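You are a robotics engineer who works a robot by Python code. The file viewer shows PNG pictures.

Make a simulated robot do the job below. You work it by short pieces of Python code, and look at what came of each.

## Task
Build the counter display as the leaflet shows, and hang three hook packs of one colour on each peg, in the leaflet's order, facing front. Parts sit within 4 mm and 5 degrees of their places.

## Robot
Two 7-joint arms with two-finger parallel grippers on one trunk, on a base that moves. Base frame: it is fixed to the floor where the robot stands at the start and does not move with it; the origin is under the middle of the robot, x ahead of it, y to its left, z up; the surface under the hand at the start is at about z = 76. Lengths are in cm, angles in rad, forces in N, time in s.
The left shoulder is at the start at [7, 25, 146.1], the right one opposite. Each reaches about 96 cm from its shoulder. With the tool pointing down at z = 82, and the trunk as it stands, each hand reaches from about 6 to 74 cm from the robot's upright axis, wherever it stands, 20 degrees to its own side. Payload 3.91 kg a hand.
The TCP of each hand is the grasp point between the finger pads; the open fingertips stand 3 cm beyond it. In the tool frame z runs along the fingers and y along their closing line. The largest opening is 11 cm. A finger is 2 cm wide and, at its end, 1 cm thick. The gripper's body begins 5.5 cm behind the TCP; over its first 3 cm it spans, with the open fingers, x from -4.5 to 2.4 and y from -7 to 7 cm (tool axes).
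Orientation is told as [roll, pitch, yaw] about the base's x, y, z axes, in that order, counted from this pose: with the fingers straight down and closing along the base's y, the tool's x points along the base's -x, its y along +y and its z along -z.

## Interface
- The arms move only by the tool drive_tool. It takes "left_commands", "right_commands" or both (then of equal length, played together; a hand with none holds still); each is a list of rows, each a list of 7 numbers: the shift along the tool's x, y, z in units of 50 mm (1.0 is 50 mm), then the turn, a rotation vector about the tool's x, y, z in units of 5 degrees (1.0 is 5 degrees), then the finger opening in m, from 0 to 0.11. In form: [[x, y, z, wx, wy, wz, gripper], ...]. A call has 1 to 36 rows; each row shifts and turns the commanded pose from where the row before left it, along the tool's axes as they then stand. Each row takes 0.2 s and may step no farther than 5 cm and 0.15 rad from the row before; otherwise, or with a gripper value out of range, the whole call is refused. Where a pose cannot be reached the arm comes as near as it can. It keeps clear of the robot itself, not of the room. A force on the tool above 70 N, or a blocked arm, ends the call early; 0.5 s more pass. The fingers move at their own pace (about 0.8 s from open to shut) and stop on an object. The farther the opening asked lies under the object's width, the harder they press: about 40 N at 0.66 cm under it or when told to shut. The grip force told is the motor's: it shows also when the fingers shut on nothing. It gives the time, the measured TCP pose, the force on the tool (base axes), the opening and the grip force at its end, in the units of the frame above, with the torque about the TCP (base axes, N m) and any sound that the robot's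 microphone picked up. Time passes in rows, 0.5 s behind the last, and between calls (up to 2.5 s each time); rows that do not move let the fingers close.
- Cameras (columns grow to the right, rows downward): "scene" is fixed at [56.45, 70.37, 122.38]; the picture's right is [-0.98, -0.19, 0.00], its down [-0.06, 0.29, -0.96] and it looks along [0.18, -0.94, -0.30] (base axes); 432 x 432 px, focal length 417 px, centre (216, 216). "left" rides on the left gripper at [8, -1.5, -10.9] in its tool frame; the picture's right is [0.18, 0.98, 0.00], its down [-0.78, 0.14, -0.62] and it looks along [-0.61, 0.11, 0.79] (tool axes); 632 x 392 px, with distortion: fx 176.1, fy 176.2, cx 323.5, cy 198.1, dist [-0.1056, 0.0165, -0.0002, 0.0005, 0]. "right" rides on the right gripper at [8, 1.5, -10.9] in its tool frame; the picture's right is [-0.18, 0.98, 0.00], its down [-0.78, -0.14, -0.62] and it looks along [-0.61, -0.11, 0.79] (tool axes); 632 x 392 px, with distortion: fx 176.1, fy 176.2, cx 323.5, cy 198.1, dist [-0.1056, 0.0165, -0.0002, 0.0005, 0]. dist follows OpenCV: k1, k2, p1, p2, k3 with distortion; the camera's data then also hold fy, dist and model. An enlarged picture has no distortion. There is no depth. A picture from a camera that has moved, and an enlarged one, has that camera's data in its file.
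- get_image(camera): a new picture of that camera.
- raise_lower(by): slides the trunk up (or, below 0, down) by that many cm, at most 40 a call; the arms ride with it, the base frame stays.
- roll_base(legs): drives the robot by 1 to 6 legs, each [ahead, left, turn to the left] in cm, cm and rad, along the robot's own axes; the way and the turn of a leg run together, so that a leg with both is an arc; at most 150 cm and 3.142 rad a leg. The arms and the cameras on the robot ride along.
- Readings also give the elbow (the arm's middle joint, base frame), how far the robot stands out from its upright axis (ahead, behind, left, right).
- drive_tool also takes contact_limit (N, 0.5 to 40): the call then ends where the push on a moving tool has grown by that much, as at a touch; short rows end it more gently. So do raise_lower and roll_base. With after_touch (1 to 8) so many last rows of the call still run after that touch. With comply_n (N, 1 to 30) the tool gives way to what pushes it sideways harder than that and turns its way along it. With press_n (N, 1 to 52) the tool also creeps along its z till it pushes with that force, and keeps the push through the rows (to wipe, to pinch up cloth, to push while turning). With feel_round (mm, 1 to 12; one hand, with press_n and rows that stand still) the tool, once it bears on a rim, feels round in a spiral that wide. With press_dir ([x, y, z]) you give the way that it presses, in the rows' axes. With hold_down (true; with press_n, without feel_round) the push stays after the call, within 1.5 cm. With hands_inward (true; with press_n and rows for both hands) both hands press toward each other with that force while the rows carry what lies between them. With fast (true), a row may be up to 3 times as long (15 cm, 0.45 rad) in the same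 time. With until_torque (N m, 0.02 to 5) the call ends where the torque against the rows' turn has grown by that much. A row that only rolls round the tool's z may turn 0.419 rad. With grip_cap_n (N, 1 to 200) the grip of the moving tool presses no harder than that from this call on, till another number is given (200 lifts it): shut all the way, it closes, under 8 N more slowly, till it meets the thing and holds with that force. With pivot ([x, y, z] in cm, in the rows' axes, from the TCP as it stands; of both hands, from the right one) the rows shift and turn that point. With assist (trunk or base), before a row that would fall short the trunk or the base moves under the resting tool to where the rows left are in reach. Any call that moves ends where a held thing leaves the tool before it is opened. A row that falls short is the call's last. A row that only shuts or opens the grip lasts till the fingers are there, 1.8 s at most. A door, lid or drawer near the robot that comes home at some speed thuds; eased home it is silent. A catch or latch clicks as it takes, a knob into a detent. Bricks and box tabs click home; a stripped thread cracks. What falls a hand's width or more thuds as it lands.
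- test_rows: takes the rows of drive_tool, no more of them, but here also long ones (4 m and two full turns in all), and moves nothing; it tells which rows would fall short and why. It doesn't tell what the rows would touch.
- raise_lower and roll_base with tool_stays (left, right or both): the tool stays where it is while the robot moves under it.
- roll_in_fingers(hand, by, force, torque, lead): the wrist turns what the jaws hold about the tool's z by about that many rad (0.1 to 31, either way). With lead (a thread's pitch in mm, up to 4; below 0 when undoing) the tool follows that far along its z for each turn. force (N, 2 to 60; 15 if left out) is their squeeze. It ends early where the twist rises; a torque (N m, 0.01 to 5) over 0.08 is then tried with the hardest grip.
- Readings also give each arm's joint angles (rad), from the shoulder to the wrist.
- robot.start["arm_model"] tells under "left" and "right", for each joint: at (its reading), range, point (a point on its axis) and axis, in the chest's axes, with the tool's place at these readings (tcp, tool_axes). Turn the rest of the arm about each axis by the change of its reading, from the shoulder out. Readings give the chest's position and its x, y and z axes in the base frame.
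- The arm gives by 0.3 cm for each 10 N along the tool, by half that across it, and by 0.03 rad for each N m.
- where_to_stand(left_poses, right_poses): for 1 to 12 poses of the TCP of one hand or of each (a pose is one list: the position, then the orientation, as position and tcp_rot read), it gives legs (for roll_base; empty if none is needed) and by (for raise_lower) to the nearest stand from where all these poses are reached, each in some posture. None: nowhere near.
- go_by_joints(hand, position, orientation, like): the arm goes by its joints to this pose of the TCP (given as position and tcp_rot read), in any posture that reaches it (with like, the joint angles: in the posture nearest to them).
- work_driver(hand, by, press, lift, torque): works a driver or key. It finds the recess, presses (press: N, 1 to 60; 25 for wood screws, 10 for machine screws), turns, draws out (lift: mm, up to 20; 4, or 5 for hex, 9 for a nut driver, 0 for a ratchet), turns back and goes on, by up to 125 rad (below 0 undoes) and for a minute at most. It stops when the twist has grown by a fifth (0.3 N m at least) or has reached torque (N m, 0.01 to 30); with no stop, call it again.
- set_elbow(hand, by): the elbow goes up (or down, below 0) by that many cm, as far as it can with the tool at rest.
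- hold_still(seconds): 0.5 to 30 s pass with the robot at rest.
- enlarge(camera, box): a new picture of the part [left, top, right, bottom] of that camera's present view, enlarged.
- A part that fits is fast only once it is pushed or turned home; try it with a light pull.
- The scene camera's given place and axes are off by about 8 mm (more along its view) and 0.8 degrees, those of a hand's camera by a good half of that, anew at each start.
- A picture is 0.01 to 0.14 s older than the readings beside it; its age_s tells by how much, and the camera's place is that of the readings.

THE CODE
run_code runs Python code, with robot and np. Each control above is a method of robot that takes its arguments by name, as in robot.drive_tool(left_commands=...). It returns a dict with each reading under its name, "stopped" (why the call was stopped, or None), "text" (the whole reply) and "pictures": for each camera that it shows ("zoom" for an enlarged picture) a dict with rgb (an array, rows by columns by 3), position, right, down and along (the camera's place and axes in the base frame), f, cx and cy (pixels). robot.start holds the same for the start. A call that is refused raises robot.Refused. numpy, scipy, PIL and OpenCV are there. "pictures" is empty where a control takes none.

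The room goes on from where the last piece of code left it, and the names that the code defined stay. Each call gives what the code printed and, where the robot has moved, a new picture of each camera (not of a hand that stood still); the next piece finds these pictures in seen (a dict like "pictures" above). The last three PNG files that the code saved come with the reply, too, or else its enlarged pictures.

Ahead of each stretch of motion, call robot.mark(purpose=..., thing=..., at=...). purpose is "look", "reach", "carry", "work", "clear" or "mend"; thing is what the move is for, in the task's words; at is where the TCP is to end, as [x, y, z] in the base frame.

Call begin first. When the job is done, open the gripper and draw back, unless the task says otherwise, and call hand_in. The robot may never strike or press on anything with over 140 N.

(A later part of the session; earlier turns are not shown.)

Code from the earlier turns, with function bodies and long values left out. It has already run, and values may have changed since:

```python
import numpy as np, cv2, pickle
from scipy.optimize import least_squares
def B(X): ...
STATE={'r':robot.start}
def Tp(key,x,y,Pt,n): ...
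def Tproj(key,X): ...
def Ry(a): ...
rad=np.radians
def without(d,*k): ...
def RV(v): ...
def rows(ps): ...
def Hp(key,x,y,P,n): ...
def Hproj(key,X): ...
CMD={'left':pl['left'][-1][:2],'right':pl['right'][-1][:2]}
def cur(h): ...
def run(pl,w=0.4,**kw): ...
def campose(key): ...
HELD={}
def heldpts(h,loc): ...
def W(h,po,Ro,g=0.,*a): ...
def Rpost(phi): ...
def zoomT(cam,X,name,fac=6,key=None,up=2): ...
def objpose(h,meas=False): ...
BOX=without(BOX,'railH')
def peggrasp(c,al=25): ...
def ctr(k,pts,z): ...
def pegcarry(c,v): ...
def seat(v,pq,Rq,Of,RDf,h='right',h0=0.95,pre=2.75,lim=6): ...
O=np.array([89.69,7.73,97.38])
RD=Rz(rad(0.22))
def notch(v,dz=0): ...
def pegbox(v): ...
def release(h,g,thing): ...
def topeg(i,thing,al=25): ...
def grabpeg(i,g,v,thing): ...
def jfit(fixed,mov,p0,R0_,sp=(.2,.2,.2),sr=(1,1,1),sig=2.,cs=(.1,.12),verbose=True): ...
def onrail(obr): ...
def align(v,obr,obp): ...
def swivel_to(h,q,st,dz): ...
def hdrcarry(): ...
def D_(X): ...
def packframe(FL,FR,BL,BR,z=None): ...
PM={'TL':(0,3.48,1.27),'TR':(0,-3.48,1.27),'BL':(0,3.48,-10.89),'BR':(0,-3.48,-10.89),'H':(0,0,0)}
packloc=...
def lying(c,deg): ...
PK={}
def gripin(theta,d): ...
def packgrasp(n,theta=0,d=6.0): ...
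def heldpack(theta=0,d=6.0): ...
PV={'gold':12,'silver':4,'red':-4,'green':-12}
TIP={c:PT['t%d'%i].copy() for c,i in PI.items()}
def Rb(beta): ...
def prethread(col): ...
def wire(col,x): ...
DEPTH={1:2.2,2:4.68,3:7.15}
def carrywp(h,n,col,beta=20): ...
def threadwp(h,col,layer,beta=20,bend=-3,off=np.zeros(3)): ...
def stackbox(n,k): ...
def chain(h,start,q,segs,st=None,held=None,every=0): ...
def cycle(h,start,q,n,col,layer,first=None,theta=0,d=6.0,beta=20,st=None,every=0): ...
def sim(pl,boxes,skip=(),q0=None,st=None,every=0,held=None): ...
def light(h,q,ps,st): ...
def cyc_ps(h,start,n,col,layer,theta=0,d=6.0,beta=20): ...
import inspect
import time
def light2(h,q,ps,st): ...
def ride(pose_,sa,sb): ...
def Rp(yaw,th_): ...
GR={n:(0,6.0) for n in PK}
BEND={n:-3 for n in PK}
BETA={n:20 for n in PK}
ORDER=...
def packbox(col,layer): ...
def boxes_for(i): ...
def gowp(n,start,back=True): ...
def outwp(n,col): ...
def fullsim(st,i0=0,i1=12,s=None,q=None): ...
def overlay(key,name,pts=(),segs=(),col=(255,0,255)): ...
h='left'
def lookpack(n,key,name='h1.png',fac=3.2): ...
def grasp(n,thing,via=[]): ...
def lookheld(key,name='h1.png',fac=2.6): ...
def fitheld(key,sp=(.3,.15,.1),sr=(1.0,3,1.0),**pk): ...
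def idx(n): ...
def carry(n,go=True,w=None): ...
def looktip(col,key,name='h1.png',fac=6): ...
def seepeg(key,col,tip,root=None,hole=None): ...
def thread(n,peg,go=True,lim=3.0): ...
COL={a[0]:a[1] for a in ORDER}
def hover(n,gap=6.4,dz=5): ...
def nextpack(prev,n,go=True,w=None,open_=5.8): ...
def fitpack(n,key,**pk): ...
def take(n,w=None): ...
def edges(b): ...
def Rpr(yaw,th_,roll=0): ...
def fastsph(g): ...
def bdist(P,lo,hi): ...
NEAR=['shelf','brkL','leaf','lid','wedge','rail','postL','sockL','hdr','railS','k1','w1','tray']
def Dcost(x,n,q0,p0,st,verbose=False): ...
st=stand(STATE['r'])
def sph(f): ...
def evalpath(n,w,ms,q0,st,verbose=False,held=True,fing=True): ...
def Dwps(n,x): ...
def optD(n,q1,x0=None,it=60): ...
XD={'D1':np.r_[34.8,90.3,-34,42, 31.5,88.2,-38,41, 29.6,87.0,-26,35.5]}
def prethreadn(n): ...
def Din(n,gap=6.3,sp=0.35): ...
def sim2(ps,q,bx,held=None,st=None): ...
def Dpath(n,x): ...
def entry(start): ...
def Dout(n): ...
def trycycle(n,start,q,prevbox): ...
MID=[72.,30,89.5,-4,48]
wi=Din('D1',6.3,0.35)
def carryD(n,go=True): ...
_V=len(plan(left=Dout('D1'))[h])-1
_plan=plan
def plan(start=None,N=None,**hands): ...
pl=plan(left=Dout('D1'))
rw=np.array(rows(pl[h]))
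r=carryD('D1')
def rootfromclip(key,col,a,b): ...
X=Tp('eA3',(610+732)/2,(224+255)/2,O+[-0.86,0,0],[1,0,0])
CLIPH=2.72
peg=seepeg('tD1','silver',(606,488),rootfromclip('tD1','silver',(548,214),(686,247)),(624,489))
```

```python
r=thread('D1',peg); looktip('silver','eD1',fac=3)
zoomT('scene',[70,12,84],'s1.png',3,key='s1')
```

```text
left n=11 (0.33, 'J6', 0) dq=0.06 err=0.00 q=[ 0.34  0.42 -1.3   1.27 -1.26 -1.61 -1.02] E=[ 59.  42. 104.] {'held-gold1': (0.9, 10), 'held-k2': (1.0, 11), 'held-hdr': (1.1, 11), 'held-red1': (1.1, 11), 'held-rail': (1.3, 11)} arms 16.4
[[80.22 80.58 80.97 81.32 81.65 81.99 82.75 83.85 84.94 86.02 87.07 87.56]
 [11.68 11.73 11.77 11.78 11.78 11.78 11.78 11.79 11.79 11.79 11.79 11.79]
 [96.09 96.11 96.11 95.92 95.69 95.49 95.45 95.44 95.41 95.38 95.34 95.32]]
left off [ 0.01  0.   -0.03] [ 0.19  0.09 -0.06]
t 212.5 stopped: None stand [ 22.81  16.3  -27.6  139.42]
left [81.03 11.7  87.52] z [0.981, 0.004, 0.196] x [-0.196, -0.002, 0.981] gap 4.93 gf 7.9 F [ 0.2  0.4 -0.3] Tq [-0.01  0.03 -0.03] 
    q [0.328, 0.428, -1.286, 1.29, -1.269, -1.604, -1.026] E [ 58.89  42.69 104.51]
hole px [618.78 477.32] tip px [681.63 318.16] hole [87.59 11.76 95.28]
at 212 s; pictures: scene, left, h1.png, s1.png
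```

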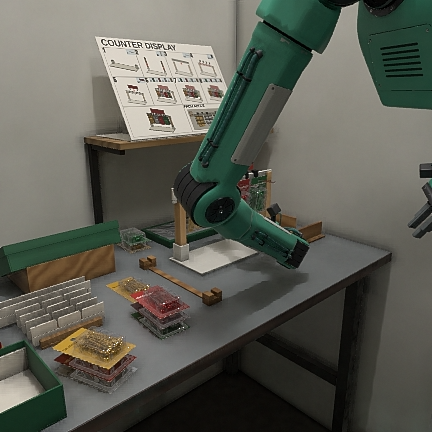

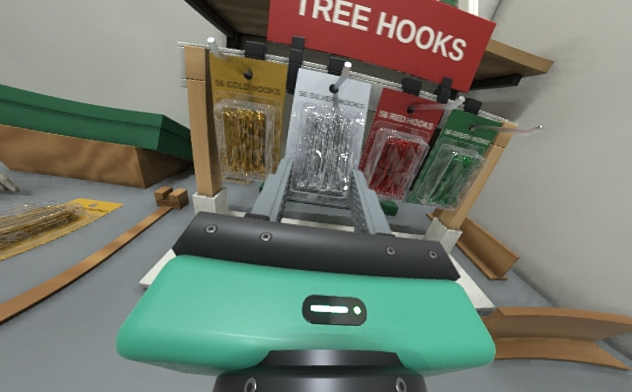

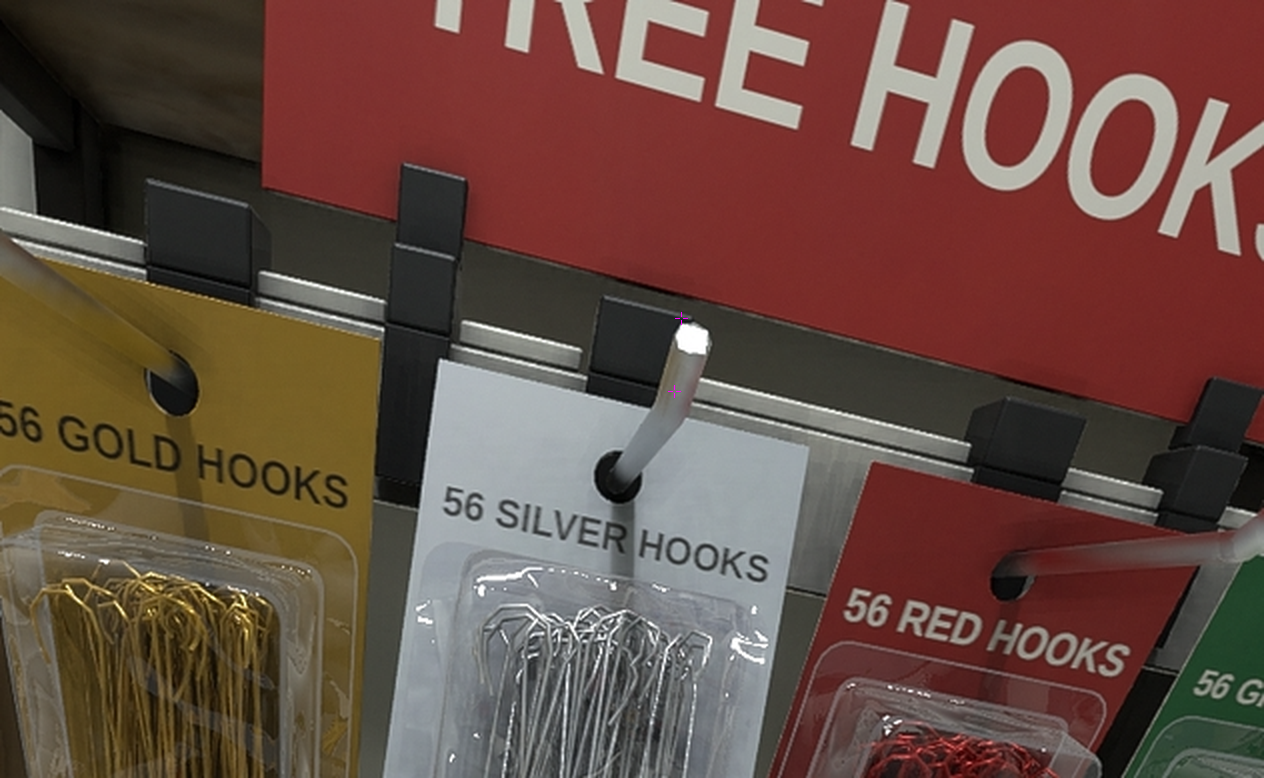

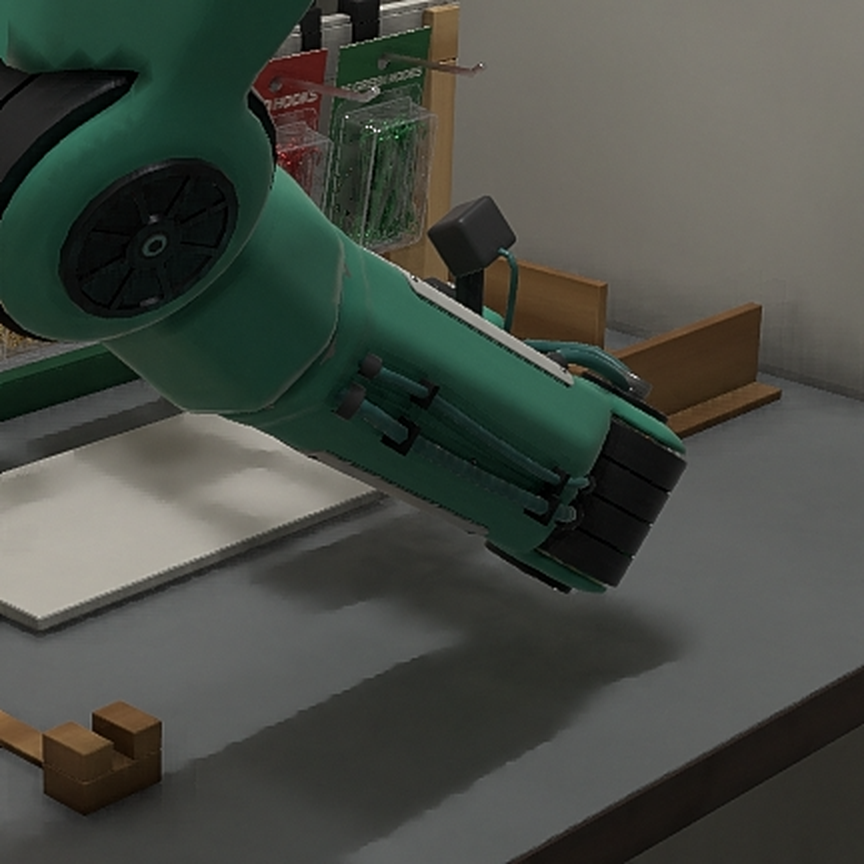

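```python
BOX['lid']=([97.55,38.75,76],[120,68,84.5]); BOX['lid2']=([98.0,38.45,84.5],[120,68,87.2]); BOX['lid3']=([98.7,38.45,87.2],[120,68,89.0])
for k in ('lid2','lid3'):
    if k not in NEAR: NEAR.append(k)
def q_at_entry(n):
    s=cur(h)[:2]+(5.8,); XD.setdefault(n,XD['D1'])
    ps=plan(start={h:s},left=entry(s)+[Din(n,6.3,1)[0]])[h]; return light2(h,np.array(STATE['r']['left_joint angles']),ps,st)[0]
q1=q_at_entry('D2'); print(q1); t0=time.time()
for gr in [(26,8.1),(23,8.2)]:
    GR['D2']=gr; XD[('D2',gr)]=optD('D2',q1,XD['D1']+np.array([0,-0.5,0,0, 0,-1,0,-1, 0,-1.8,0,-4]),40)
print(time.time()-t0)
```

```text
[ 0.24  1.36 -1.18  1.99  0.05 -0.75 -1.5 ]
{'blister': (0.6, 16), 'lift': (1.0, 16), 'rail': (1.4, 'body', 7), 'lid3': (1.6, 'fing', 7), 'brkL': (1.8, 'cam', 8), 'postL': (1.8, 'body', 10), 'shelf': (2.0, 'wrist', 13), 'lid2': (2.0, 'fing', 6), 'hlid': (2.9, 6), 'tray': (2.9, 'fing', 17), 'hlid2': (2.9, 6)} [ 0.79  0.75 -1.27  0.96  0.83 -0.71 -2.23] [ 72.17  47.73 118.32] 40.1 [-0.67 -0.59 -0.55 -0.52 -0.48 -0.45 -0.43 -0.42 -0.44 -0.48 -0.53 -0.59 -0.62 -0.65 -0.68 -0.71 -0.74 -0.71]
D2 (26, 8.1) [106.07  28.64  81.94] [[34.1, 89.6, -29.6, 33.3], [31.9, 87.6, -34.7, 33.3], [29.8, 85.9, -21.8, 30.2]] 4.92
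{'blister': (0.6, 16), 'lift': (1.0, 16), 'rail': (1.4, 'body', 7), 'shelf': (1.5, 'fore', 16), 'lid3': (1.6, 'fing', 7), 'brkL': (1.8, 'cam', 8), 'postL': (1.8, 'body', 10), 'lid2': (2.1, 'fing', 6), 'hlid': (2.9, 6), 'tray': (2.9, 'fing', 17), 'hlid2': (2.9, 6)} [ 0.79  0.74 -1.25  0.92  0.91 -0.75 -2.32] [ 72.32  47.14 118.19] 40.7 [-0.68 -0.61 -0.57 -0.53 -0.49 -0.46 -0.43 -0.42 -0.43 -0.46 -0.52 -0.58 -0.63 -0.67 -0.71 -0.74 -0.78 -0.75]
D2 (23, 8.2) [106.11  28.63  81.96] [[34.1, 89.8, -29.8, 32.0], [32.0, 87.7, -34.5, 34.5], [29.8, 85.9, -21.7, 31.2]] 5.15
25.254505395889282
at 212 s; pictures: none, as the robot has not moved
```

```python
GR['D2']=(24.5,8.2); XD['D2']=(XD[('D2',(26,8.1))]+XD[('D2',(23,8.2))])/2; BETA['D2']=26; BEND['D2']=14
def entry(start):
    p,R,_=start; el=max(0,np.degrees(np.arcsin(R[2,2]))); R2=Ry(rad(el*0.7))@R
    return [(p-4*R[:,2]*[1,1,0]+[0,0,0.2],R,5.8,0.5,2),(np.array([min(p[0]-8,74.),p[1]+2,max(p[2],89)+0.5]),R2,5.8,1,4),(np.array(MID[:3]),Rpr(*MID[3:]),6.3,1,6)]
e=trycycle('D2',cur(h)[:2]+(5.8,),np.array(STATE['r']['left_joint angles']),'silver1')
c,Rk=PK['D2']; print(Tproj('sD3',np.array([c+Rk@np.array(PM[a]) for a in ('BL','BR')])))
```

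```text
n 46 (0.34, 6, 3) dq 0.15 j6 0.43 [ 0.79  0.74 -1.25  0.94  0.87 -0.74 -2.28] [ 72.  48. 118.] {'D': (0.5, 'fing', 45), 'rail': (1.4, 'body', 29), 'lid3': (1.6, 'fing', 29), 'gold1': (1.7, 'fing', 0), 'red1': (1.7, 'fing', 0), 'brkL': (1.8, 'cam', 30), 'postL': (1.8, 'body', 33), 'shelf': (1.9, 'wrist', 39), 'lid2': (2.0, 'fing', 28)}
n 42 (0.3, 6, 36) dq 0.17 j6 0.43 [ 0.38  0.12 -1.31  1.25 -1.1  -1.63 -1.26] [ 56.  30. 103.] {'h-D': (0.3, 0), 'D': (0.7, 'fing', 0), 'h-w4': (0.8, 41), 'h-leg': (1.2, 0), 'rail': (1.4, 'body', 11), 'lid3': (1.6, 'fing', 14), 'brkL': (1.8, 'cam', 12), 'postL': (1.8, 'body', 10), 'shelf': (1.9, 'wrist', 4), 'lid2': (2.0, 'fing', 14), 'h-w1': (2.2, 31)}
n 10 (0.38, 6, 0) dq 0.08 j6 1.59 [ 0.47  0.04 -1.34  0.88 -1.21 -1.6  -1.03] [ 57.  26. 104.] {'h-green1': (-0.0, 9), 'h-red1': (1.0, 8), 'pegs': (1.1, 'bbox', 9)}
[[360.61 556.62]
 [567.45 503.14]]
at 212 s; pictures: none, as the robot has not moved
```

```python
BEND['D2']=16
def plan(start=None,N=None,**hands):
    pl=_plan(start,N,**hands); n=len(next(iter(pl.values())))-1
    if 36<n<=44:
        p2=_plan(start,36,**hands); rw=np.array(rows(next(iter(p2.values()))))
        if np.linalg.norm(rw[:,:3],axis=1).max()<0.98 and np.linalg.norm(rw[:,3:6],axis=1).max()*rad(5)<0.147: return p2
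    return pl
def inD(prev,n):
    wi=Din(n,6.3,0.4); w=entry(cur(h))+[Din(n,6.3,1)[0]]+Din(n,6.3,0.7)[1:3]+wi[3:14]
    sim2(plan(start={h:cur(h)[:2]+(5.8,)},left=w)[h],np.array(STATE['r']['left_joint angles']),without(boxes_for(idx(n)),COL[prev]+str(ORDER[idx(prev)][2])))
    r=nextpack(prev,n,w=w); lookpack(n,'h'+n,fac=2.8); return r
r=inD('D1','D2')
zoomT('scene',[86,8,91],'s1.png',3.2,key='s1')
```

```text
n 32 (0.34, 6, 3) dq 0.16 j6 0.43 [ 0.74  0.93 -1.28  1.25  0.8  -0.63 -2.35] [ 70.  55. 121.] {'rail': (1.4, 'body', 24), 'lid3': (1.6, 'fing', 24), 'gold1': (1.7, 'fing', 0), 'red1': (1.7, 'fing', 0), 'brkL': (1.8, 'cam', 25), 'postL': (1.8, 'body', 27), 'lid2': (2.0, 'fing', 23), 'shelf': (2.3, 'wrist', 31)}
left n=32 (0.34, 'J6', 4) dq=0.16 err=0.00 q=[ 0.74  0.93 -1.29  1.25  0.8  -0.63 -2.35] E=[ 70.  55. 121.] {'rail': (1.4, 'body', 27), 'gold1': (1.5, 'fing', 0), 'red1': (1.5, 'fing', 0), 'lid3': (1.6, 'fing', 25), 'brkL': (1.8, 'cam', 26), 'postL': (1.8, 'body', 28)} arms 18.9
left off [ 0.05  0.11 -0.29] [-0.12 -0.08 -0.03]
t 213.6 stopped: None stand [ 22.81  16.28 -27.6  139.42]
left [81.06 11.81 87.26] z [0.98, 0.005, 0.198] x [-0.198, 0.003, 0.98] gap 5.82 gf 0.0 F [-0.38  1.34  0.5 ] Tq [-0.03  0.   -0.04] 
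    q [0.326, 0.426, -1.286, 1.281, -1.274, -1.606, -1.016] E [ 58.91  42.04 104.52]
left off [0.17 0.17 0.02] [ 0.08 -0.07  0.04]
t 220.8 stopped: None stand [ 22.88  16.31 -27.6  139.29]
left [102.43  29.67  85.45] z [0.471, -0.154, -0.869] x [0.825, -0.273, 0.495] gap 6.26 gf 0.0 F [ 0.8 -0.9  0.3] Tq [ 0.01 -0.02  0.03] 
    q [0.73, 0.942, -1.279, 1.271, 0.782, -0.632, -2.332] E [ 70.51  54.61 121.01]
at 221 s; pictures: scene, left, h1.png, s1.png
```

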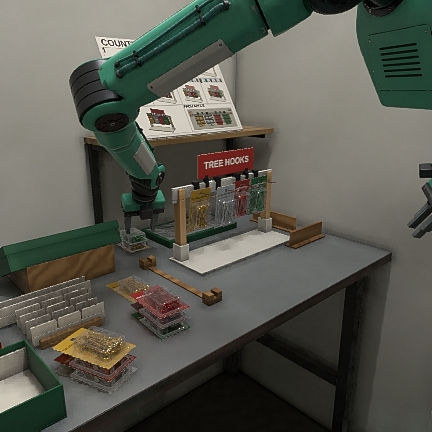

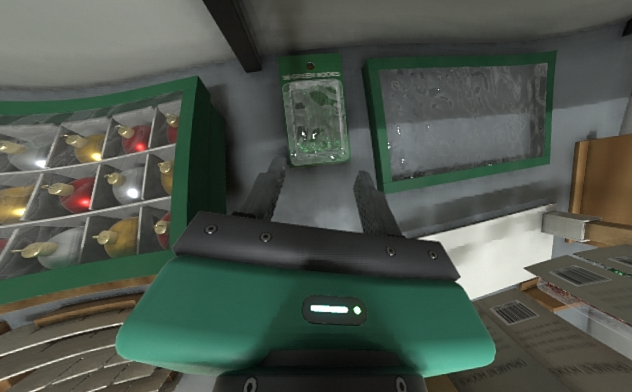

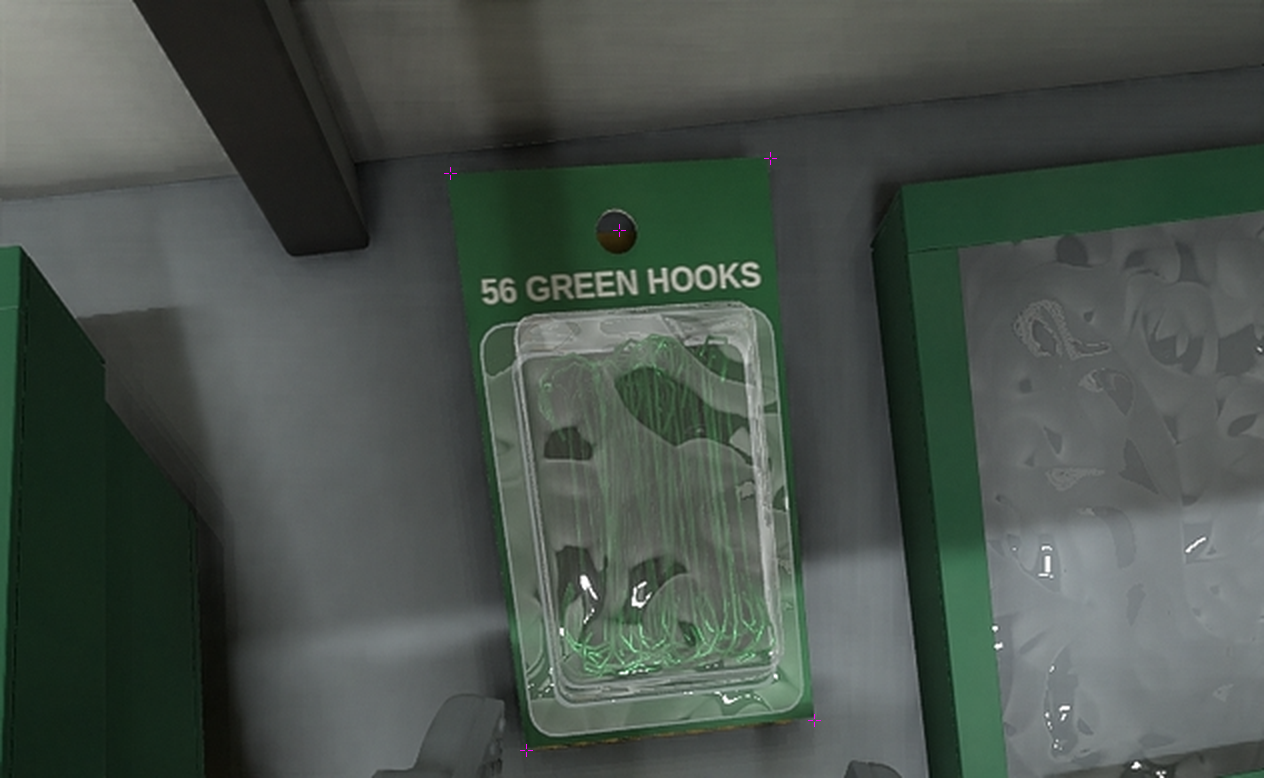

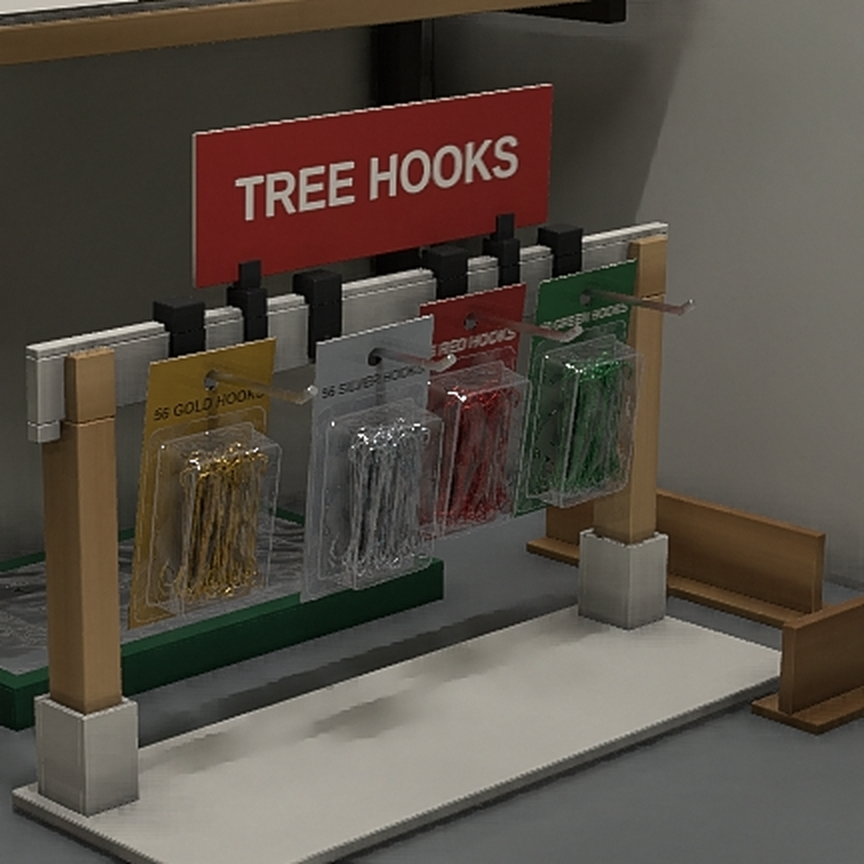

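```python
fitpack('D2','hD2',TL=(451,174),TR=(770,158),BL=(527,748),BR=(813,717),H=(617,231))
def takeD(n):
    wi=Din(n,6.3,0.35)[14:]; robot.mark(purpose='reach',thing=COL[n]+' hook pack',at=list(B(wi[-1][0])))
    r=run(plan(left=wi),w=0.2,contact_limit=5); HELD[h]=heldpack(*GR[n])
    if r['stopped']: return r
    r=run({h:[cur(h),cur(h)[:2]+(0.,)]},w=0,grip_cap_n=12)
    lookheld('g'+n,fac=2.4); return r
r=takeD('D2')
```

```text
fit [115.53  28.17  78.39] d [ 0.06  0.01 -0.09] [-0.07 -0.1   0.06] sd [0.02 0.02 0.04] [0.38 0.41 0.15] res [-1, 0, -1, 0, 0, 0, 1, 1, 2, 0]
D2 [115.47  28.05  78.37] -2.9188272235482025
left off [ 0.01  0.12 -0.08] [-0.06 -0.13 -0.14]
t 223.7 stopped: None stand [ 22.9   16.3  -27.6  139.29]
left [106.04  28.64  81.77] z [0.416, -0.023, -0.909] x [0.908, -0.048, 0.417] gap 6.26 gf 0.1 F [-0.16 -0.62 -0.2 ] Tq [-0.02 -0.02 -0.01] 
    q [0.777, 0.752, -1.248, 0.96, 0.852, -0.733, -2.265] E [ 72.17  47.63 118.16]
left off [-0.18  0.03 -0.12] [-0.19  0.19 -0.13]
t 225.4 stopped: None stand [ 22.91  16.3  -27.6  139.29]
left [105.86  28.58  81.71] z [0.412, -0.025, -0.911] x [0.91, -0.047, 0.412] gap 4.95 gf 7.6 F [-0.12  0.16  0.6 ] Tq [ 0.01  0.02 -0.03] 
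    q [0.777, 0.75, -1.248, 0.962, 0.859, -0.737, -2.271] E [ 72.17  47.63 118.16]
at 225 s; pictures: scene, left, h1.png
```

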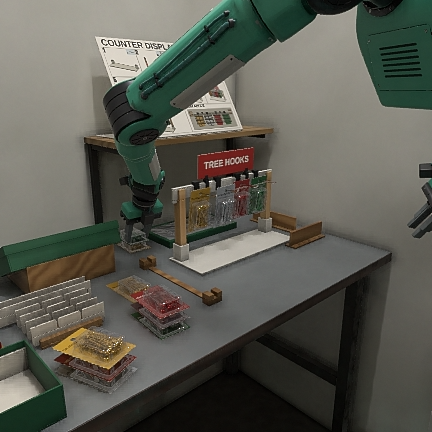

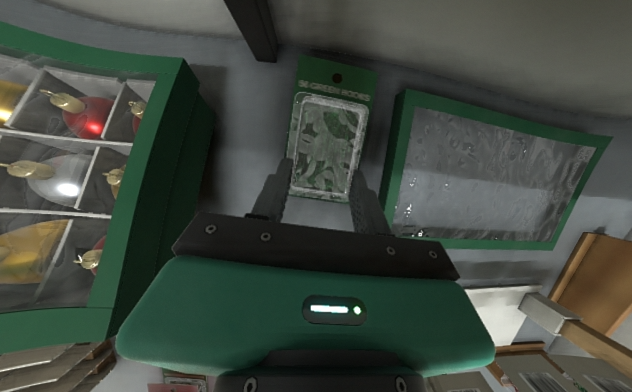

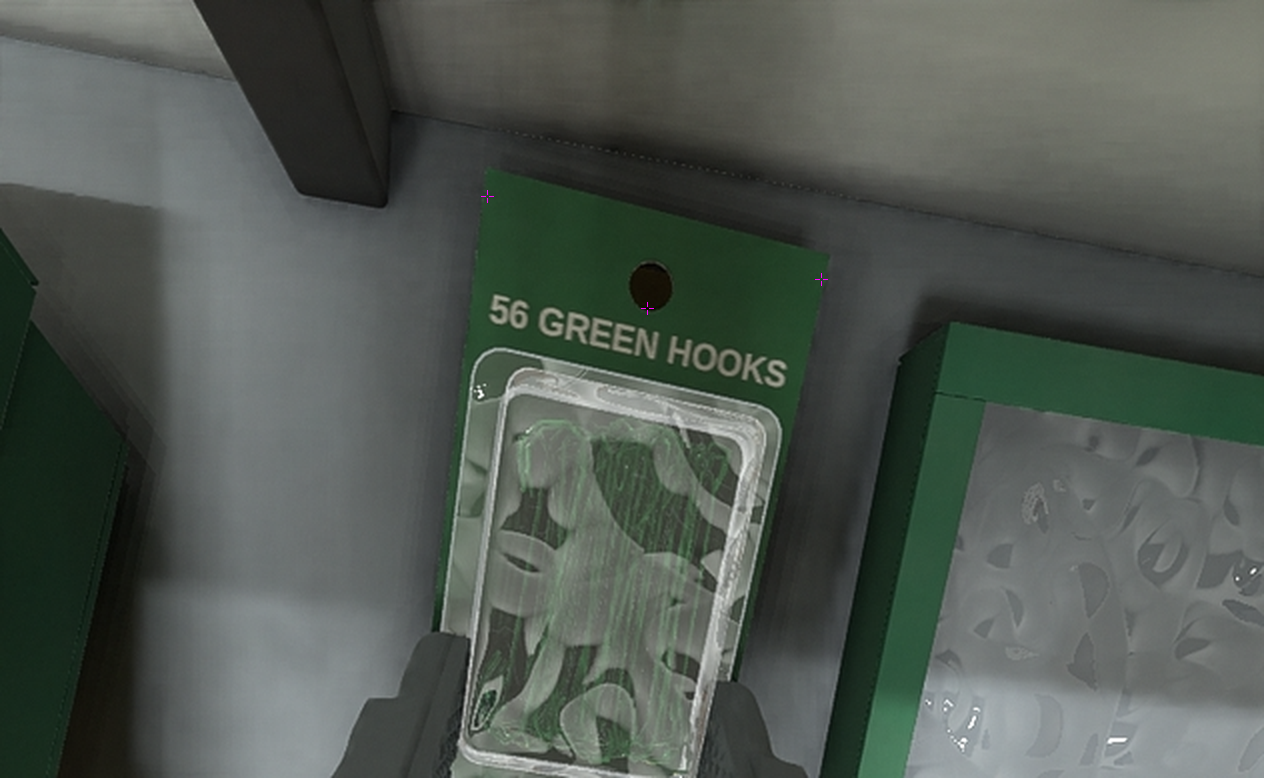

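```python
def fitheld(key,sp=(.15,.1,.12),sr=(1.0,6,1.0),**pk):
    t,Rr=HELD[h]; c=np.array([0,0,2.2])
    def pose_(x): dR=RV(x[3:]); return c+dR@(t-c)+x[:3],dR@Rr
    def res(x):
        t2,R=pose_(x); return np.concatenate([(Hproj(key,t2+R@np.array(PM[a]))[0]-xy)/1.0 for a,xy in pk.items()]+[x[:3]/np.array(sp),x[3:]/rad(np.array(sr))])
    s=least_squares(res,np.zeros(6)); HELD[h]=pose_(s.x); print('held',HELD[h][0],'d',s.x[:3],np.degrees(s.x[3:]),'res',np.round(s.fun[:-6]).tolist())
    po,Ro=objpose(h); print('pack',po,Ro[:,2],'bottom',po+Ro@[0,0,-10.89])
fitheld('gD2',TL=(487,168),TR=(830,256),H=(650,287))
```

```text
held [ 7.26 -0.02  6.91] d [-0.02 -0.05  0.02] [-0.01  1.52  0.22] res [-0.0, 0.0, -0.0, 0.0, 1.0, -0.0]
pack [115.5   28.08  78.56] [ 1.   -0.05  0.03] bottom [104.63  28.68  78.26]
at 225 s; pictures: none, as the robot has not moved
```

```python
TIP['green']=np.array([81.27,-4.22,96.1]); TIP['silver']=np.array([81.18,11.76,96.0]); TIP['gold']=np.array([81.15,19.72,96.0]); TIP['red']=np.array([81.18,3.72,95.98])
r=carryD('D2')
```

```text
n 36 (0.3, 6, 31) dq 0.20 j6 0.44 [ 0.38  0.12 -1.31  1.27 -1.08 -1.63 -1.28] [ 56.  31. 102.] {'h-D': (0.2, 0), 'D': (0.8, 'fing', 0), 'h-w4': (0.8, 35), 'h-leg': (1.3, 0), 'rail': (1.4, 'body', 9), 'lid3': (1.6, 'fing', 12), 'brkL': (1.8, 'cam', 10), 'postL': (1.8, 'body', 8), 'shelf': (2.0, 'wrist', 3), 'lid2': (2.0, 'fing', 12), 'h-w1': (2.2, 26)}
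left off [-0.16  0.21  0.02] [ 0.02  0.06 -0.12]
t 233.6 stopped: None stand [ 22.83  16.16 -27.6  139.43]
left [72.83 -4.17 89.32] z [0.999, 0.002, -0.054] x [0.054, 0.004, 0.999] gap 4.95 gf 7.9 F [-0.5 -0.5 -0.1] Tq [-0.03  0.03 -0.01] 
    q [0.384, 0.129, -1.319, 1.283, -1.073, -1.639, -1.274] E [ 56.01  30.87 102.35]
hole px [623.82 511.11] tip px [612.19 500.47] hole [80.12 -4.11 96.2 ]
at 234 s; pictures: scene, left, h1.png
```

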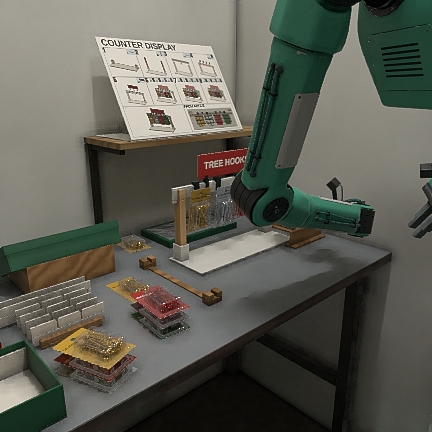

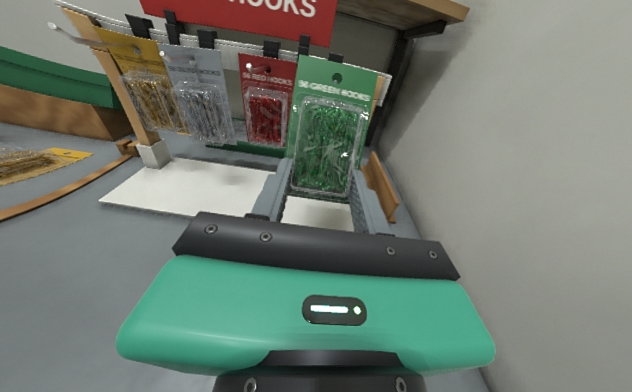

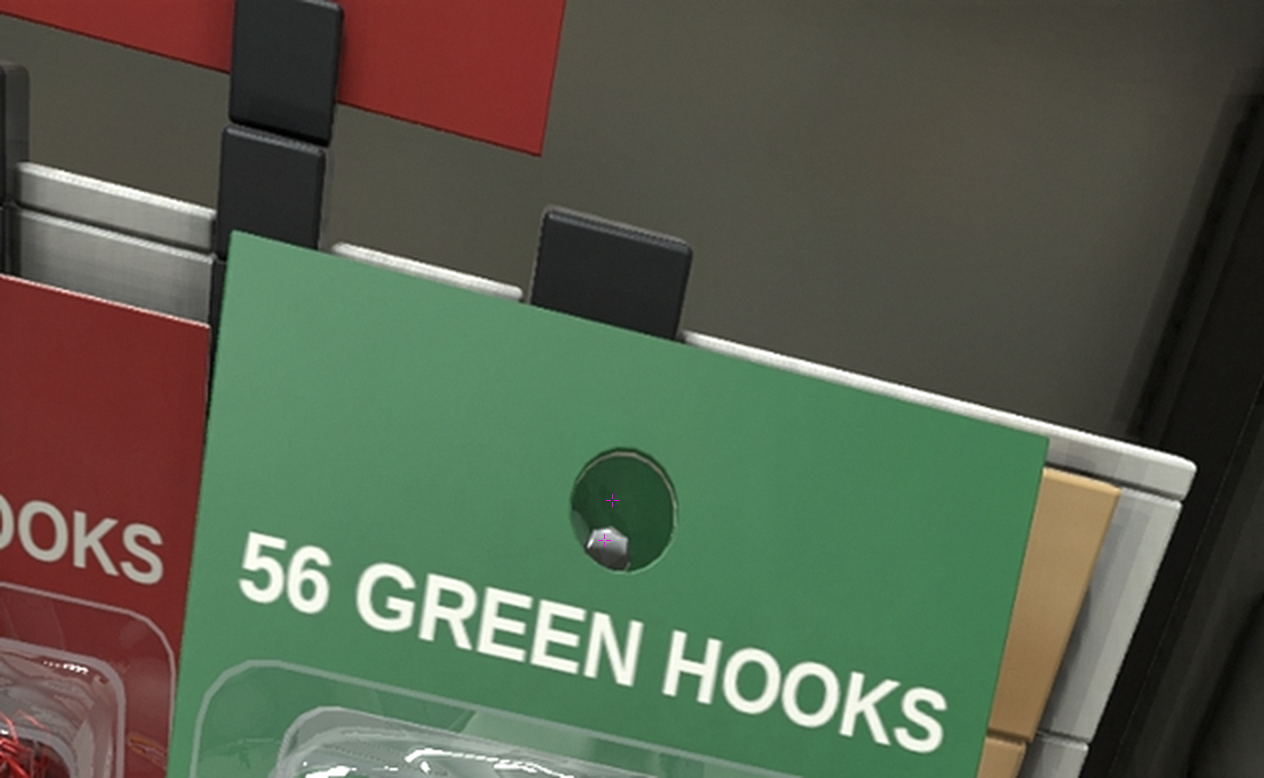

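```python
DEP={n:DEPTH[l] for n,c,l in ORDER}; DEP.update(D2=3.4,D3=3.6)
src=inspect.getsource(thread).replace('DEPTH[l]','DEP[n]'); exec(src)
peg=seepeg('tD2','green',(607,548),rootfromclip('tD2','green',(545,211),(692,250)),(624,510))
thread('D2',peg,go=False)
zoomT('left',TIP['red'],'h1.png',4,key='x1'); overlay('x1','h1.png',list(TIP.values()))
zoomT('scene',TIP['gold']+[0,-4,0],'s1.png',6,key='x2'); overlay('x2','s1.png',list(TIP.values()))
```

```text
clip top [88.83 -4.22 98.  ]
hole d [ 0.01 -0.    0.  ]
meas tip [81.27 -4.26 95.75] [ 0.   -0.04 -0.35] root [88.88 -4.22 95.28] [ 0.    0.05 -0.22] cmd-meas [0.21 0.   0.04]
tip [81.48 -4.25 95.79] knee [82.2  -4.25 95.27] root [89.09 -4.2  95.34] hole now [80.23 -4.24 96.19]
left n=11 (0.37, 'J6', 0) dq=0.07 err=0.00 q=[ 0.48  0.07 -1.33  0.93 -1.15 -1.56 -1.05] E=[ 58.  27. 104.] {'pegs': (0.8, 'bbox', 11), 'held-red1': (1.0, 11), 'held-postR': (1.9, 11)} arms 8.0
[[80.23 80.57 80.96 81.32 81.65 81.97 82.33 83.16 84.17 85.16 86.11 86.55]
 [-4.24 -4.25 -4.25 -4.26 -4.25 -4.25 -4.25 -4.24 -4.24 -4.23 -4.22 -4.22]
 [96.19 96.1  95.99 95.84 95.62 95.4  95.24 95.24 95.22 95.2  95.16 95.14]]
at 234 s; pictures: h1.png, s1.png
```

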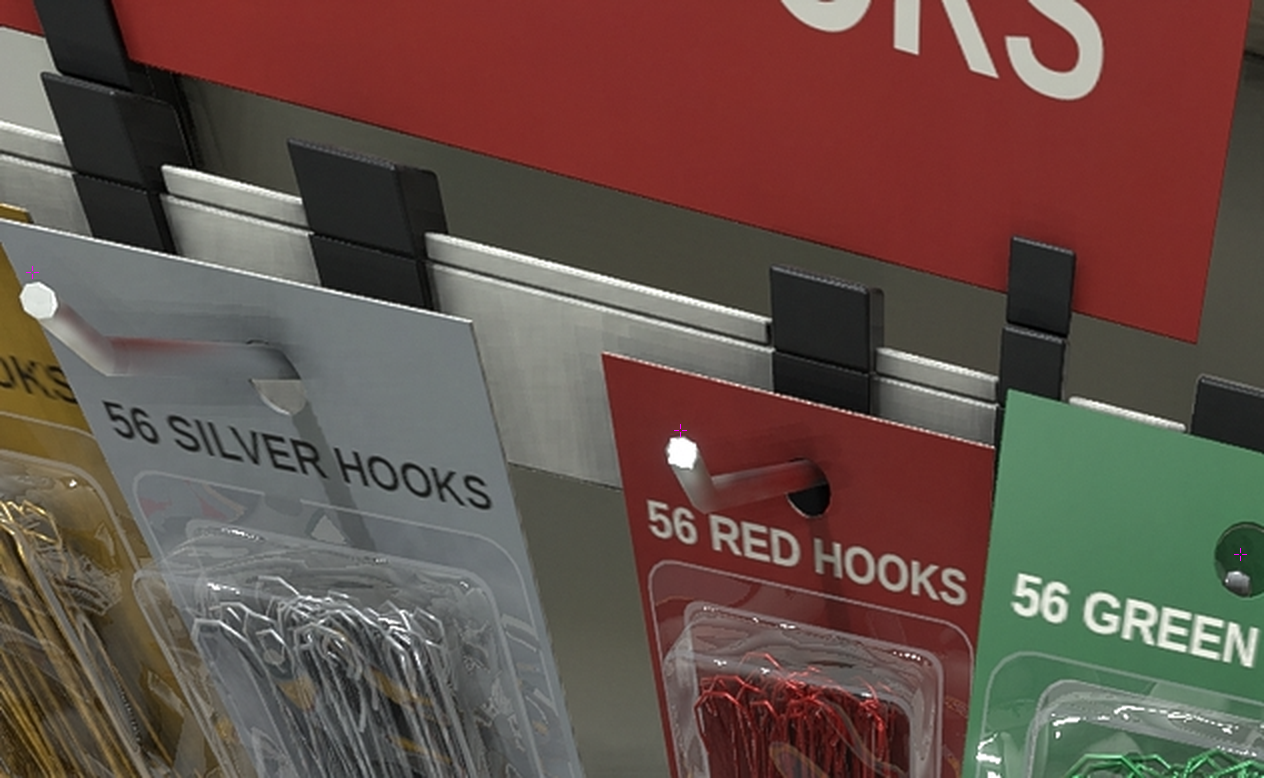

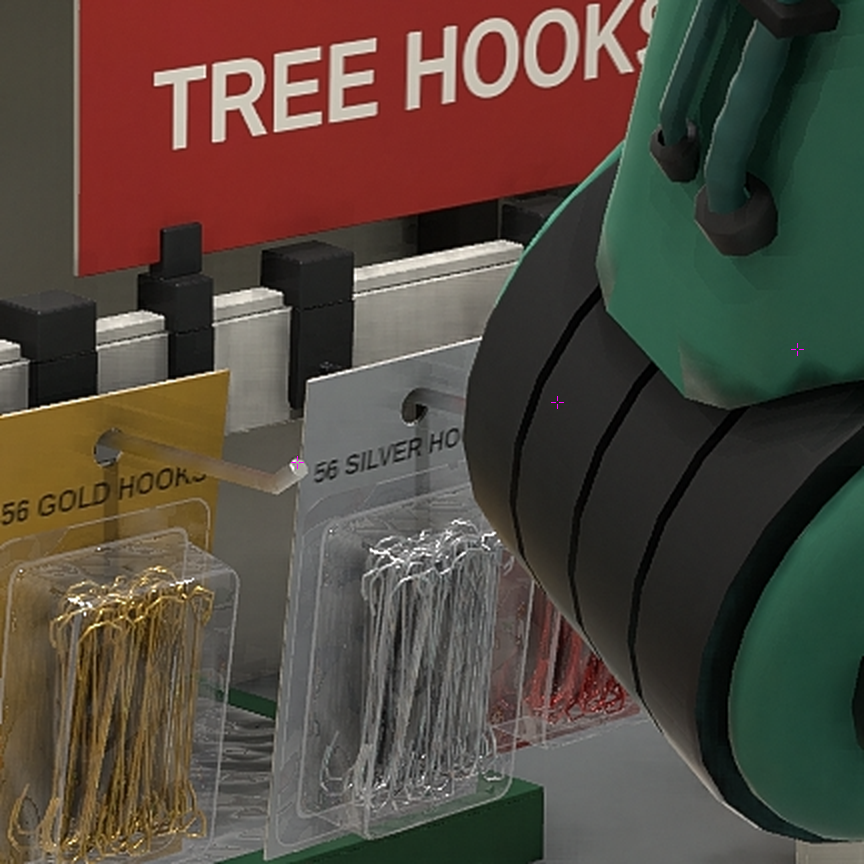

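```python
def seepeg(key,col,tip,root=None,hole=None):
    pm,Rm=campose(key); pc,Rc=CMD[h]; cv=lambda X: pc+Rc@(Rm.T@(X-pm))
    if hole is not None:
        t,Rr=HELD[h]; t2=Hp(key,hole[0],hole[1],t,Rr[:,0]); print('hole d',t2-t); HELD[h]=(t2,Rr)
    du=np.array([0.7*(cv(TIP[col])-TIP[col])[0],0,0])
    tm=Tp(key,tip[0],tip[1],TIP[col]-du,[1,0,0]); r0=O+RD@[-0.86,PV[col],-1.88]
    rm=Tp(key,root[0],root[1],r0-du,[1,0,0]) if root else r0-du+(tm-TIP[col]+du)
    print('meas tip',tm,tm-TIP[col],'root',rm,rm-r0,'cmd-meas',cv(tm)-tm)
    t=cv(tm); ro=cv(rm); d=ro-t; k=t+np.array([0.72,0.72*d[1]/d[0],-0.52]); print('tip',t,'knee',k,'root',ro,'hole now',objpose(h)[0])
    return t,k,ro
peg=seepeg('tD2','green',(607,548),rootfromclip('tD2','green',(545,211),(692,250)),(624,510))
r=thread('D2',peg); looktip('green','eD2',fac=3)
```

```text
clip top [88.83 -4.22 98.  ]
hole d [0. 0. 0.]
meas tip [81.12 -4.25 95.76] [-0.15 -0.03 -0.34] root [88.73 -4.22 95.29] [-0.15  0.06 -0.21] cmd-meas [0.21 0.   0.04]
tip [81.33 -4.24 95.8 ] knee [82.05 -4.24 95.28] root [88.94 -4.19 95.35] hole now [80.23 -4.24 96.19]
left n=10 (0.37, 'J6', 0) dq=0.07 err=0.00 q=[ 0.48  0.07 -1.33  0.93 -1.15 -1.56 -1.05] E=[ 58.  27. 104.] {'pegs': (0.9, 'bbox', 10), 'held-red1': (0.9, 10)} arms 8.0
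[[80.23 80.59 80.99 81.35 81.7  82.04 82.78 83.84 84.89 85.91 86.4 ]
 [-4.24 -4.24 -4.25 -4.24 -4.24 -4.24 -4.23 -4.23 -4.22 -4.21 -4.21]
 [96.19 96.08 95.95 95.73 95.5  95.29 95.25 95.24 95.22 95.18 95.16]]
left off [ 0.01  0.17 -0.03] [ 0.06 -0.05  0.03]
t 237.4 stopped: None stand [ 22.86  16.15 -27.6  139.43]
left [80.43 -4.12 87.08] z [0.992, 0.004, 0.122] x [-0.122, 0.002, 0.992] gap 4.95 gf 8.1 F [ 0.18 -0.24  0.  ] Tq [ 0.05 -0.    0.02] 
    q [0.475, 0.077, -1.325, 0.951, -1.164, -1.564, -1.063] E [ 58.12  27.19 103.91]
hole px [626.76 474.72] tip px [687.29 336.98] hole [86.41 -4.05 95.14]
at 237 s; pictures: scene, left, h1.png
```

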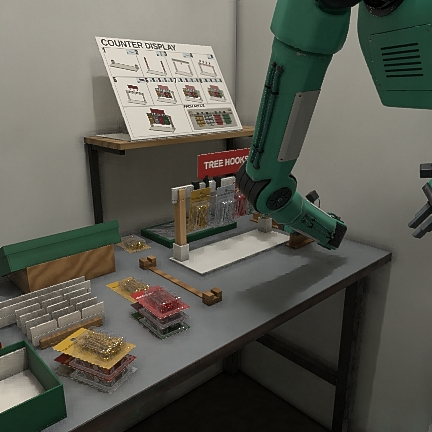

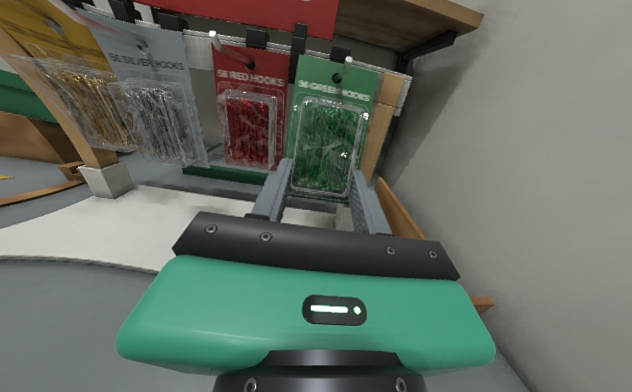

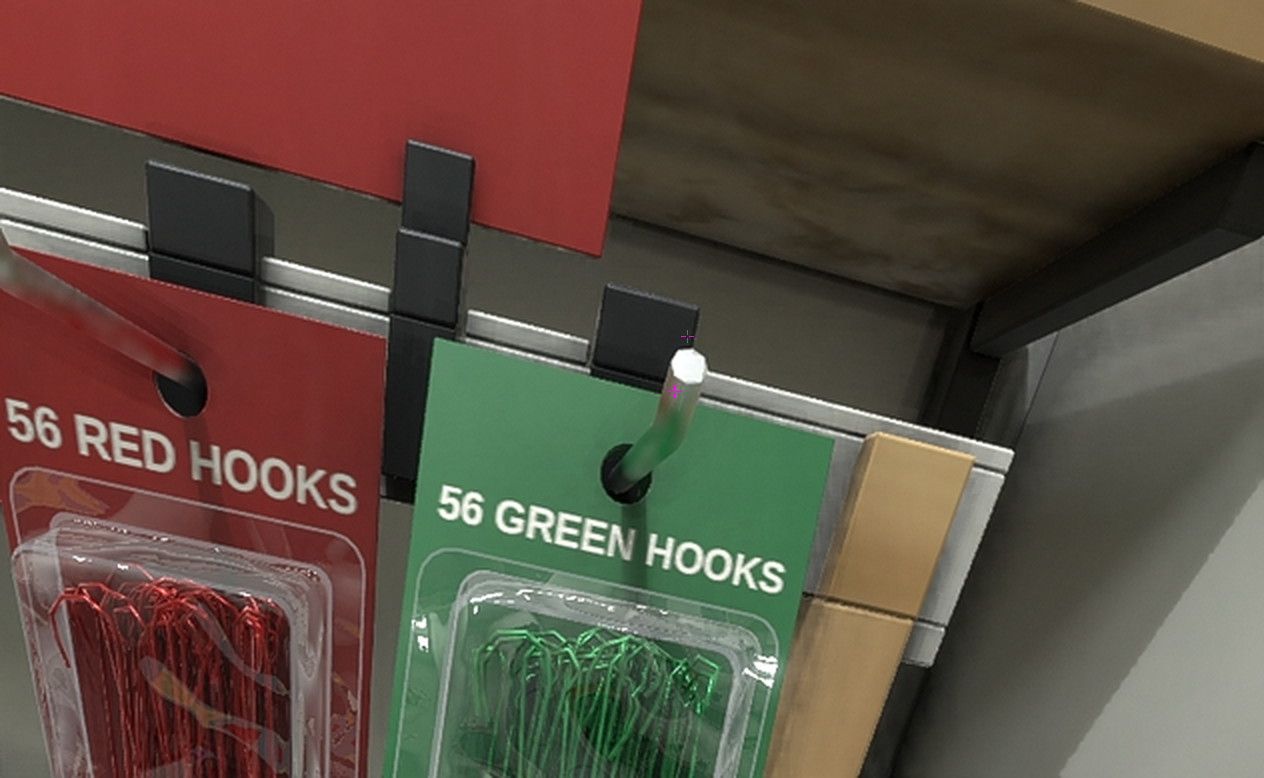

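```python
XD['D3']=XD['D2'].copy(); q1=q_at_entry('D3'); print(q1); t0=time.time()
for gr in [(20,8.3),(16,8.4)]:
    GR['D3']=gr; XD[('D3',gr)]=optD('D3',q1,XD['D2']+np.array([0,-0.3,0,0, 0,-0.6,0,-1, 0,-1.8,0,-4]),40)
print(time.time()-t0)
```

```text
[ 0.23  1.35 -1.16  1.99  0.05 -0.75 -1.5 ]
{'blister': (0.6, 16), 'lift': (1.0, 16), 'rail': (1.3, 'body', 9), 'lid3': (1.6, 'fing', 7), 'brkL': (1.7, 'cam', 8), 'postL': (1.8, 'body', 10), 'lid2': (2.1, 'fing', 6), 'shelf': (2.2, 'wrist', 12), 'tray': (2.5, 'fing', 17), 'htray': (2.5, 14), 'hlid2': (2.9, 6)} [ 0.81  0.67 -1.27  0.79  1.02 -0.73 -2.43] [ 72.63  44.72 117.42] 41.4 [-0.68 -0.61 -0.56 -0.53 -0.49 -0.45 -0.43 -0.42 -0.44 -0.49 -0.55 -0.62 -0.65 -0.68 -0.71 -0.74 -0.76 -0.73]
D3 (20, 8.3) [106.16  28.63  79.67] [[34.1, 89.9, -28.8, 33.6], [32.0, 87.8, -34.0, 34.4], [29.8, 85.4, -20.5, 28.8]] 5.0
{'blister': (0.6, 16), 'lift': (1.0, 16), 'rail': (1.3, 'body', 9), 'shelf': (1.5, 'fore', 16), 'lid3': (1.6, 'fing', 7), 'postL': (1.7, 'body', 10), 'brkL': (1.8, 'cam', 8), 'lid2': (2.1, 'fing', 7), 'tray': (2.5, 'fing', 17), 'htray': (2.5, 15), 'hlid2': (2.8, 6)} [ 0.82  0.64 -1.23  0.72  1.09 -0.8  -2.55] [ 72.88  43.4  117.25] 42.9 [-0.68 -0.62 -0.58 -0.54 -0.5  -0.46 -0.42 -0.41 -0.43 -0.47 -0.54 -0.61 -0.66 -0.7  -0.74 -0.78 -0.82 -0.8 ]
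D3 (16, 8.4) [106.25  28.63  79.67] [[34.1, 89.9, -29.5, 31.8], [32.0, 88.0, -34.0, 35.7], [29.8, 85.4, -20.5, 29.9]] 5.37
30.563393354415894
at 237 s; pictures: none, as the robot has not moved
```

```python
GR['D3']=(18,8.3); XD['D3']=(XD[('D3',(20,8.3))]+XD[('D3',(16,8.4))])/2; BETA['D3']=22; BEND['D3']=7; DEP['D3']=4.05
PK['D3']=lying([115.49,28.12,76.16],-2.9)
for k in TIP: TIP[k]=np.array([TIP[k][0],TIP[k][1],95.85])
e=trycycle('D3',cur(h)[:2]+(5.8,),np.array(STATE['r']['left_joint angles']),'green2')
s=cur(h)[:2]+(5.8,); wi=Din('D3',6.3,0.4); print(len(plan(start={h:s},left=entry(s)+[Din('D3',6.3,1)[0]]+Din('D3',6.3,0.7)[1:3]+wi[3:14])[h]))
```

```text
n 49 (0.34, 6, 4) dq 0.17 j6 0.42 [ 0.81  0.65 -1.25  0.75  1.06 -0.77 -2.49] [ 73.  44. 117.] {'table': (0.5, 'fing', 48), 'pegs': (1.1, 'bbox', 0), 'rail': (1.3, 'body', 34), 'lid3': (1.6, 'fing', 31), 'brkL': (1.7, 'cam', 33), 'postL': (1.7, 'body', 36), 'shelf': (2.0, 'fore', 46), 'lid2': (2.0, 'fing', 31), 'green1': (2.2, 'fing', 0), 'red1': (2.3, 'fing', 0)}
n 36 (0.33, 4, 26) dq 0.17 j6 0.42 [ 0.13  0.64 -1.23  1.71 -1.13 -1.59 -1.15] [ 55.  53. 107.] {'h-table': (0.3, 0), 'table': (0.7, 'fing', 0), 'h-w1': (0.8, 35), 'rail': (1.3, 'body', 11), 'h-leg': (1.3, 0), 'lid3': (1.6, 'fing', 14), 'brkL': (1.7, 'cam', 13), 'postL': (1.8, 'body', 10), 'shelf': (2.0, 'fore', 1), 'lid2': (2.0, 'fing', 15), 'h-tray': (2.4, 3)}
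n 11 (0.42, 6, 0) dq 0.06 j6 1.56 [ 0.23  0.56 -1.24  1.37 -1.31 -1.59 -0.95] [ 57.  49. 106.] {'h-gold1': (0.1, 10), 'h-silver1': (1.0, 10), 'gold1': (1.8, 'fing', 10), 'table': (1.9, 'wrist', 10), 'silver1': (1.9, 'fing', 10)}
36
at 237 s; pictures: none, as the robot has not moved
```

```python
r=inD('D2','D3')
zoomT('scene',[86,6,91],'s1.png',3.4,key='s1')
```

```text
n 35 (0.34, 6, 4) dq 0.17 j6 0.42 [ 0.74  0.91 -1.28  1.22  0.85 -0.65 -2.38] [ 71.  54. 121.] {'pegs': (1.1, 'bbox', 0), 'rail': (1.3, 'body', 29), 'lid3': (1.6, 'fing', 26), 'brkL': (1.7, 'cam', 28), 'postL': (1.7, 'body', 30), 'lid2': (2.1, 'fing', 26), 'green1': (2.2, 'fing', 0), 'shelf': (2.3, 'cam', 25), 'red1': (2.3, 'fing', 0)}
left n=35 (0.34, 'J6', 5) dq=0.17 err=0.00 q=[ 0.75  0.91 -1.29  1.22  0.85 -0.65 -2.38] E=[ 71.  54. 121.] {'pegs': (0.9, 'bbox', 0), 'rail': (1.3, 'body', 30), 'lid3': (1.6, 'fing', 27), 'postL': (1.7, 'body', 31), 'brkL': (1.8, 'cam', 29), 'green1': (1.8, 'fing', 0)} arms 8.4
left off [-0.01  0.14 -0.01] [0.12 0.06 0.03]
t 238.0 stopped: None stand [ 22.85  16.15 -27.6  139.43]
left [80.42 -4.14 87.1 ] z [0.993, 0.004, 0.12] x [-0.12, 0.001, 0.993] gap 5.86 gf 0.0 F [-0.1  0.3 -0.2] Tq [-0.03  0.01  0.02] 
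    q [0.475, 0.077, -1.325, 0.953, -1.164, -1.564, -1.065] E [ 58.12  27.19 103.91]
left off [-0.08 -0.07 -0.02] [-0.06  0.14 -0.11]
t 246.3 stopped: None stand [ 23.02  16.3  -27.6  139.53]
left [102.24  29.41  84.6 ] z [0.437, -0.137, -0.889] x [0.849, -0.263, 0.458] gap 6.26 gf 0.1 F [-0.2  0.1  0.1] Tq [-0.04 -0.01  0.03] 
    q [0.75, 0.922, -1.307, 1.234, 0.84, -0.649, -2.354] E [ 70.78  53.68 121.29]
at 246 s; pictures: scene, left, h1.png, s1.png
```

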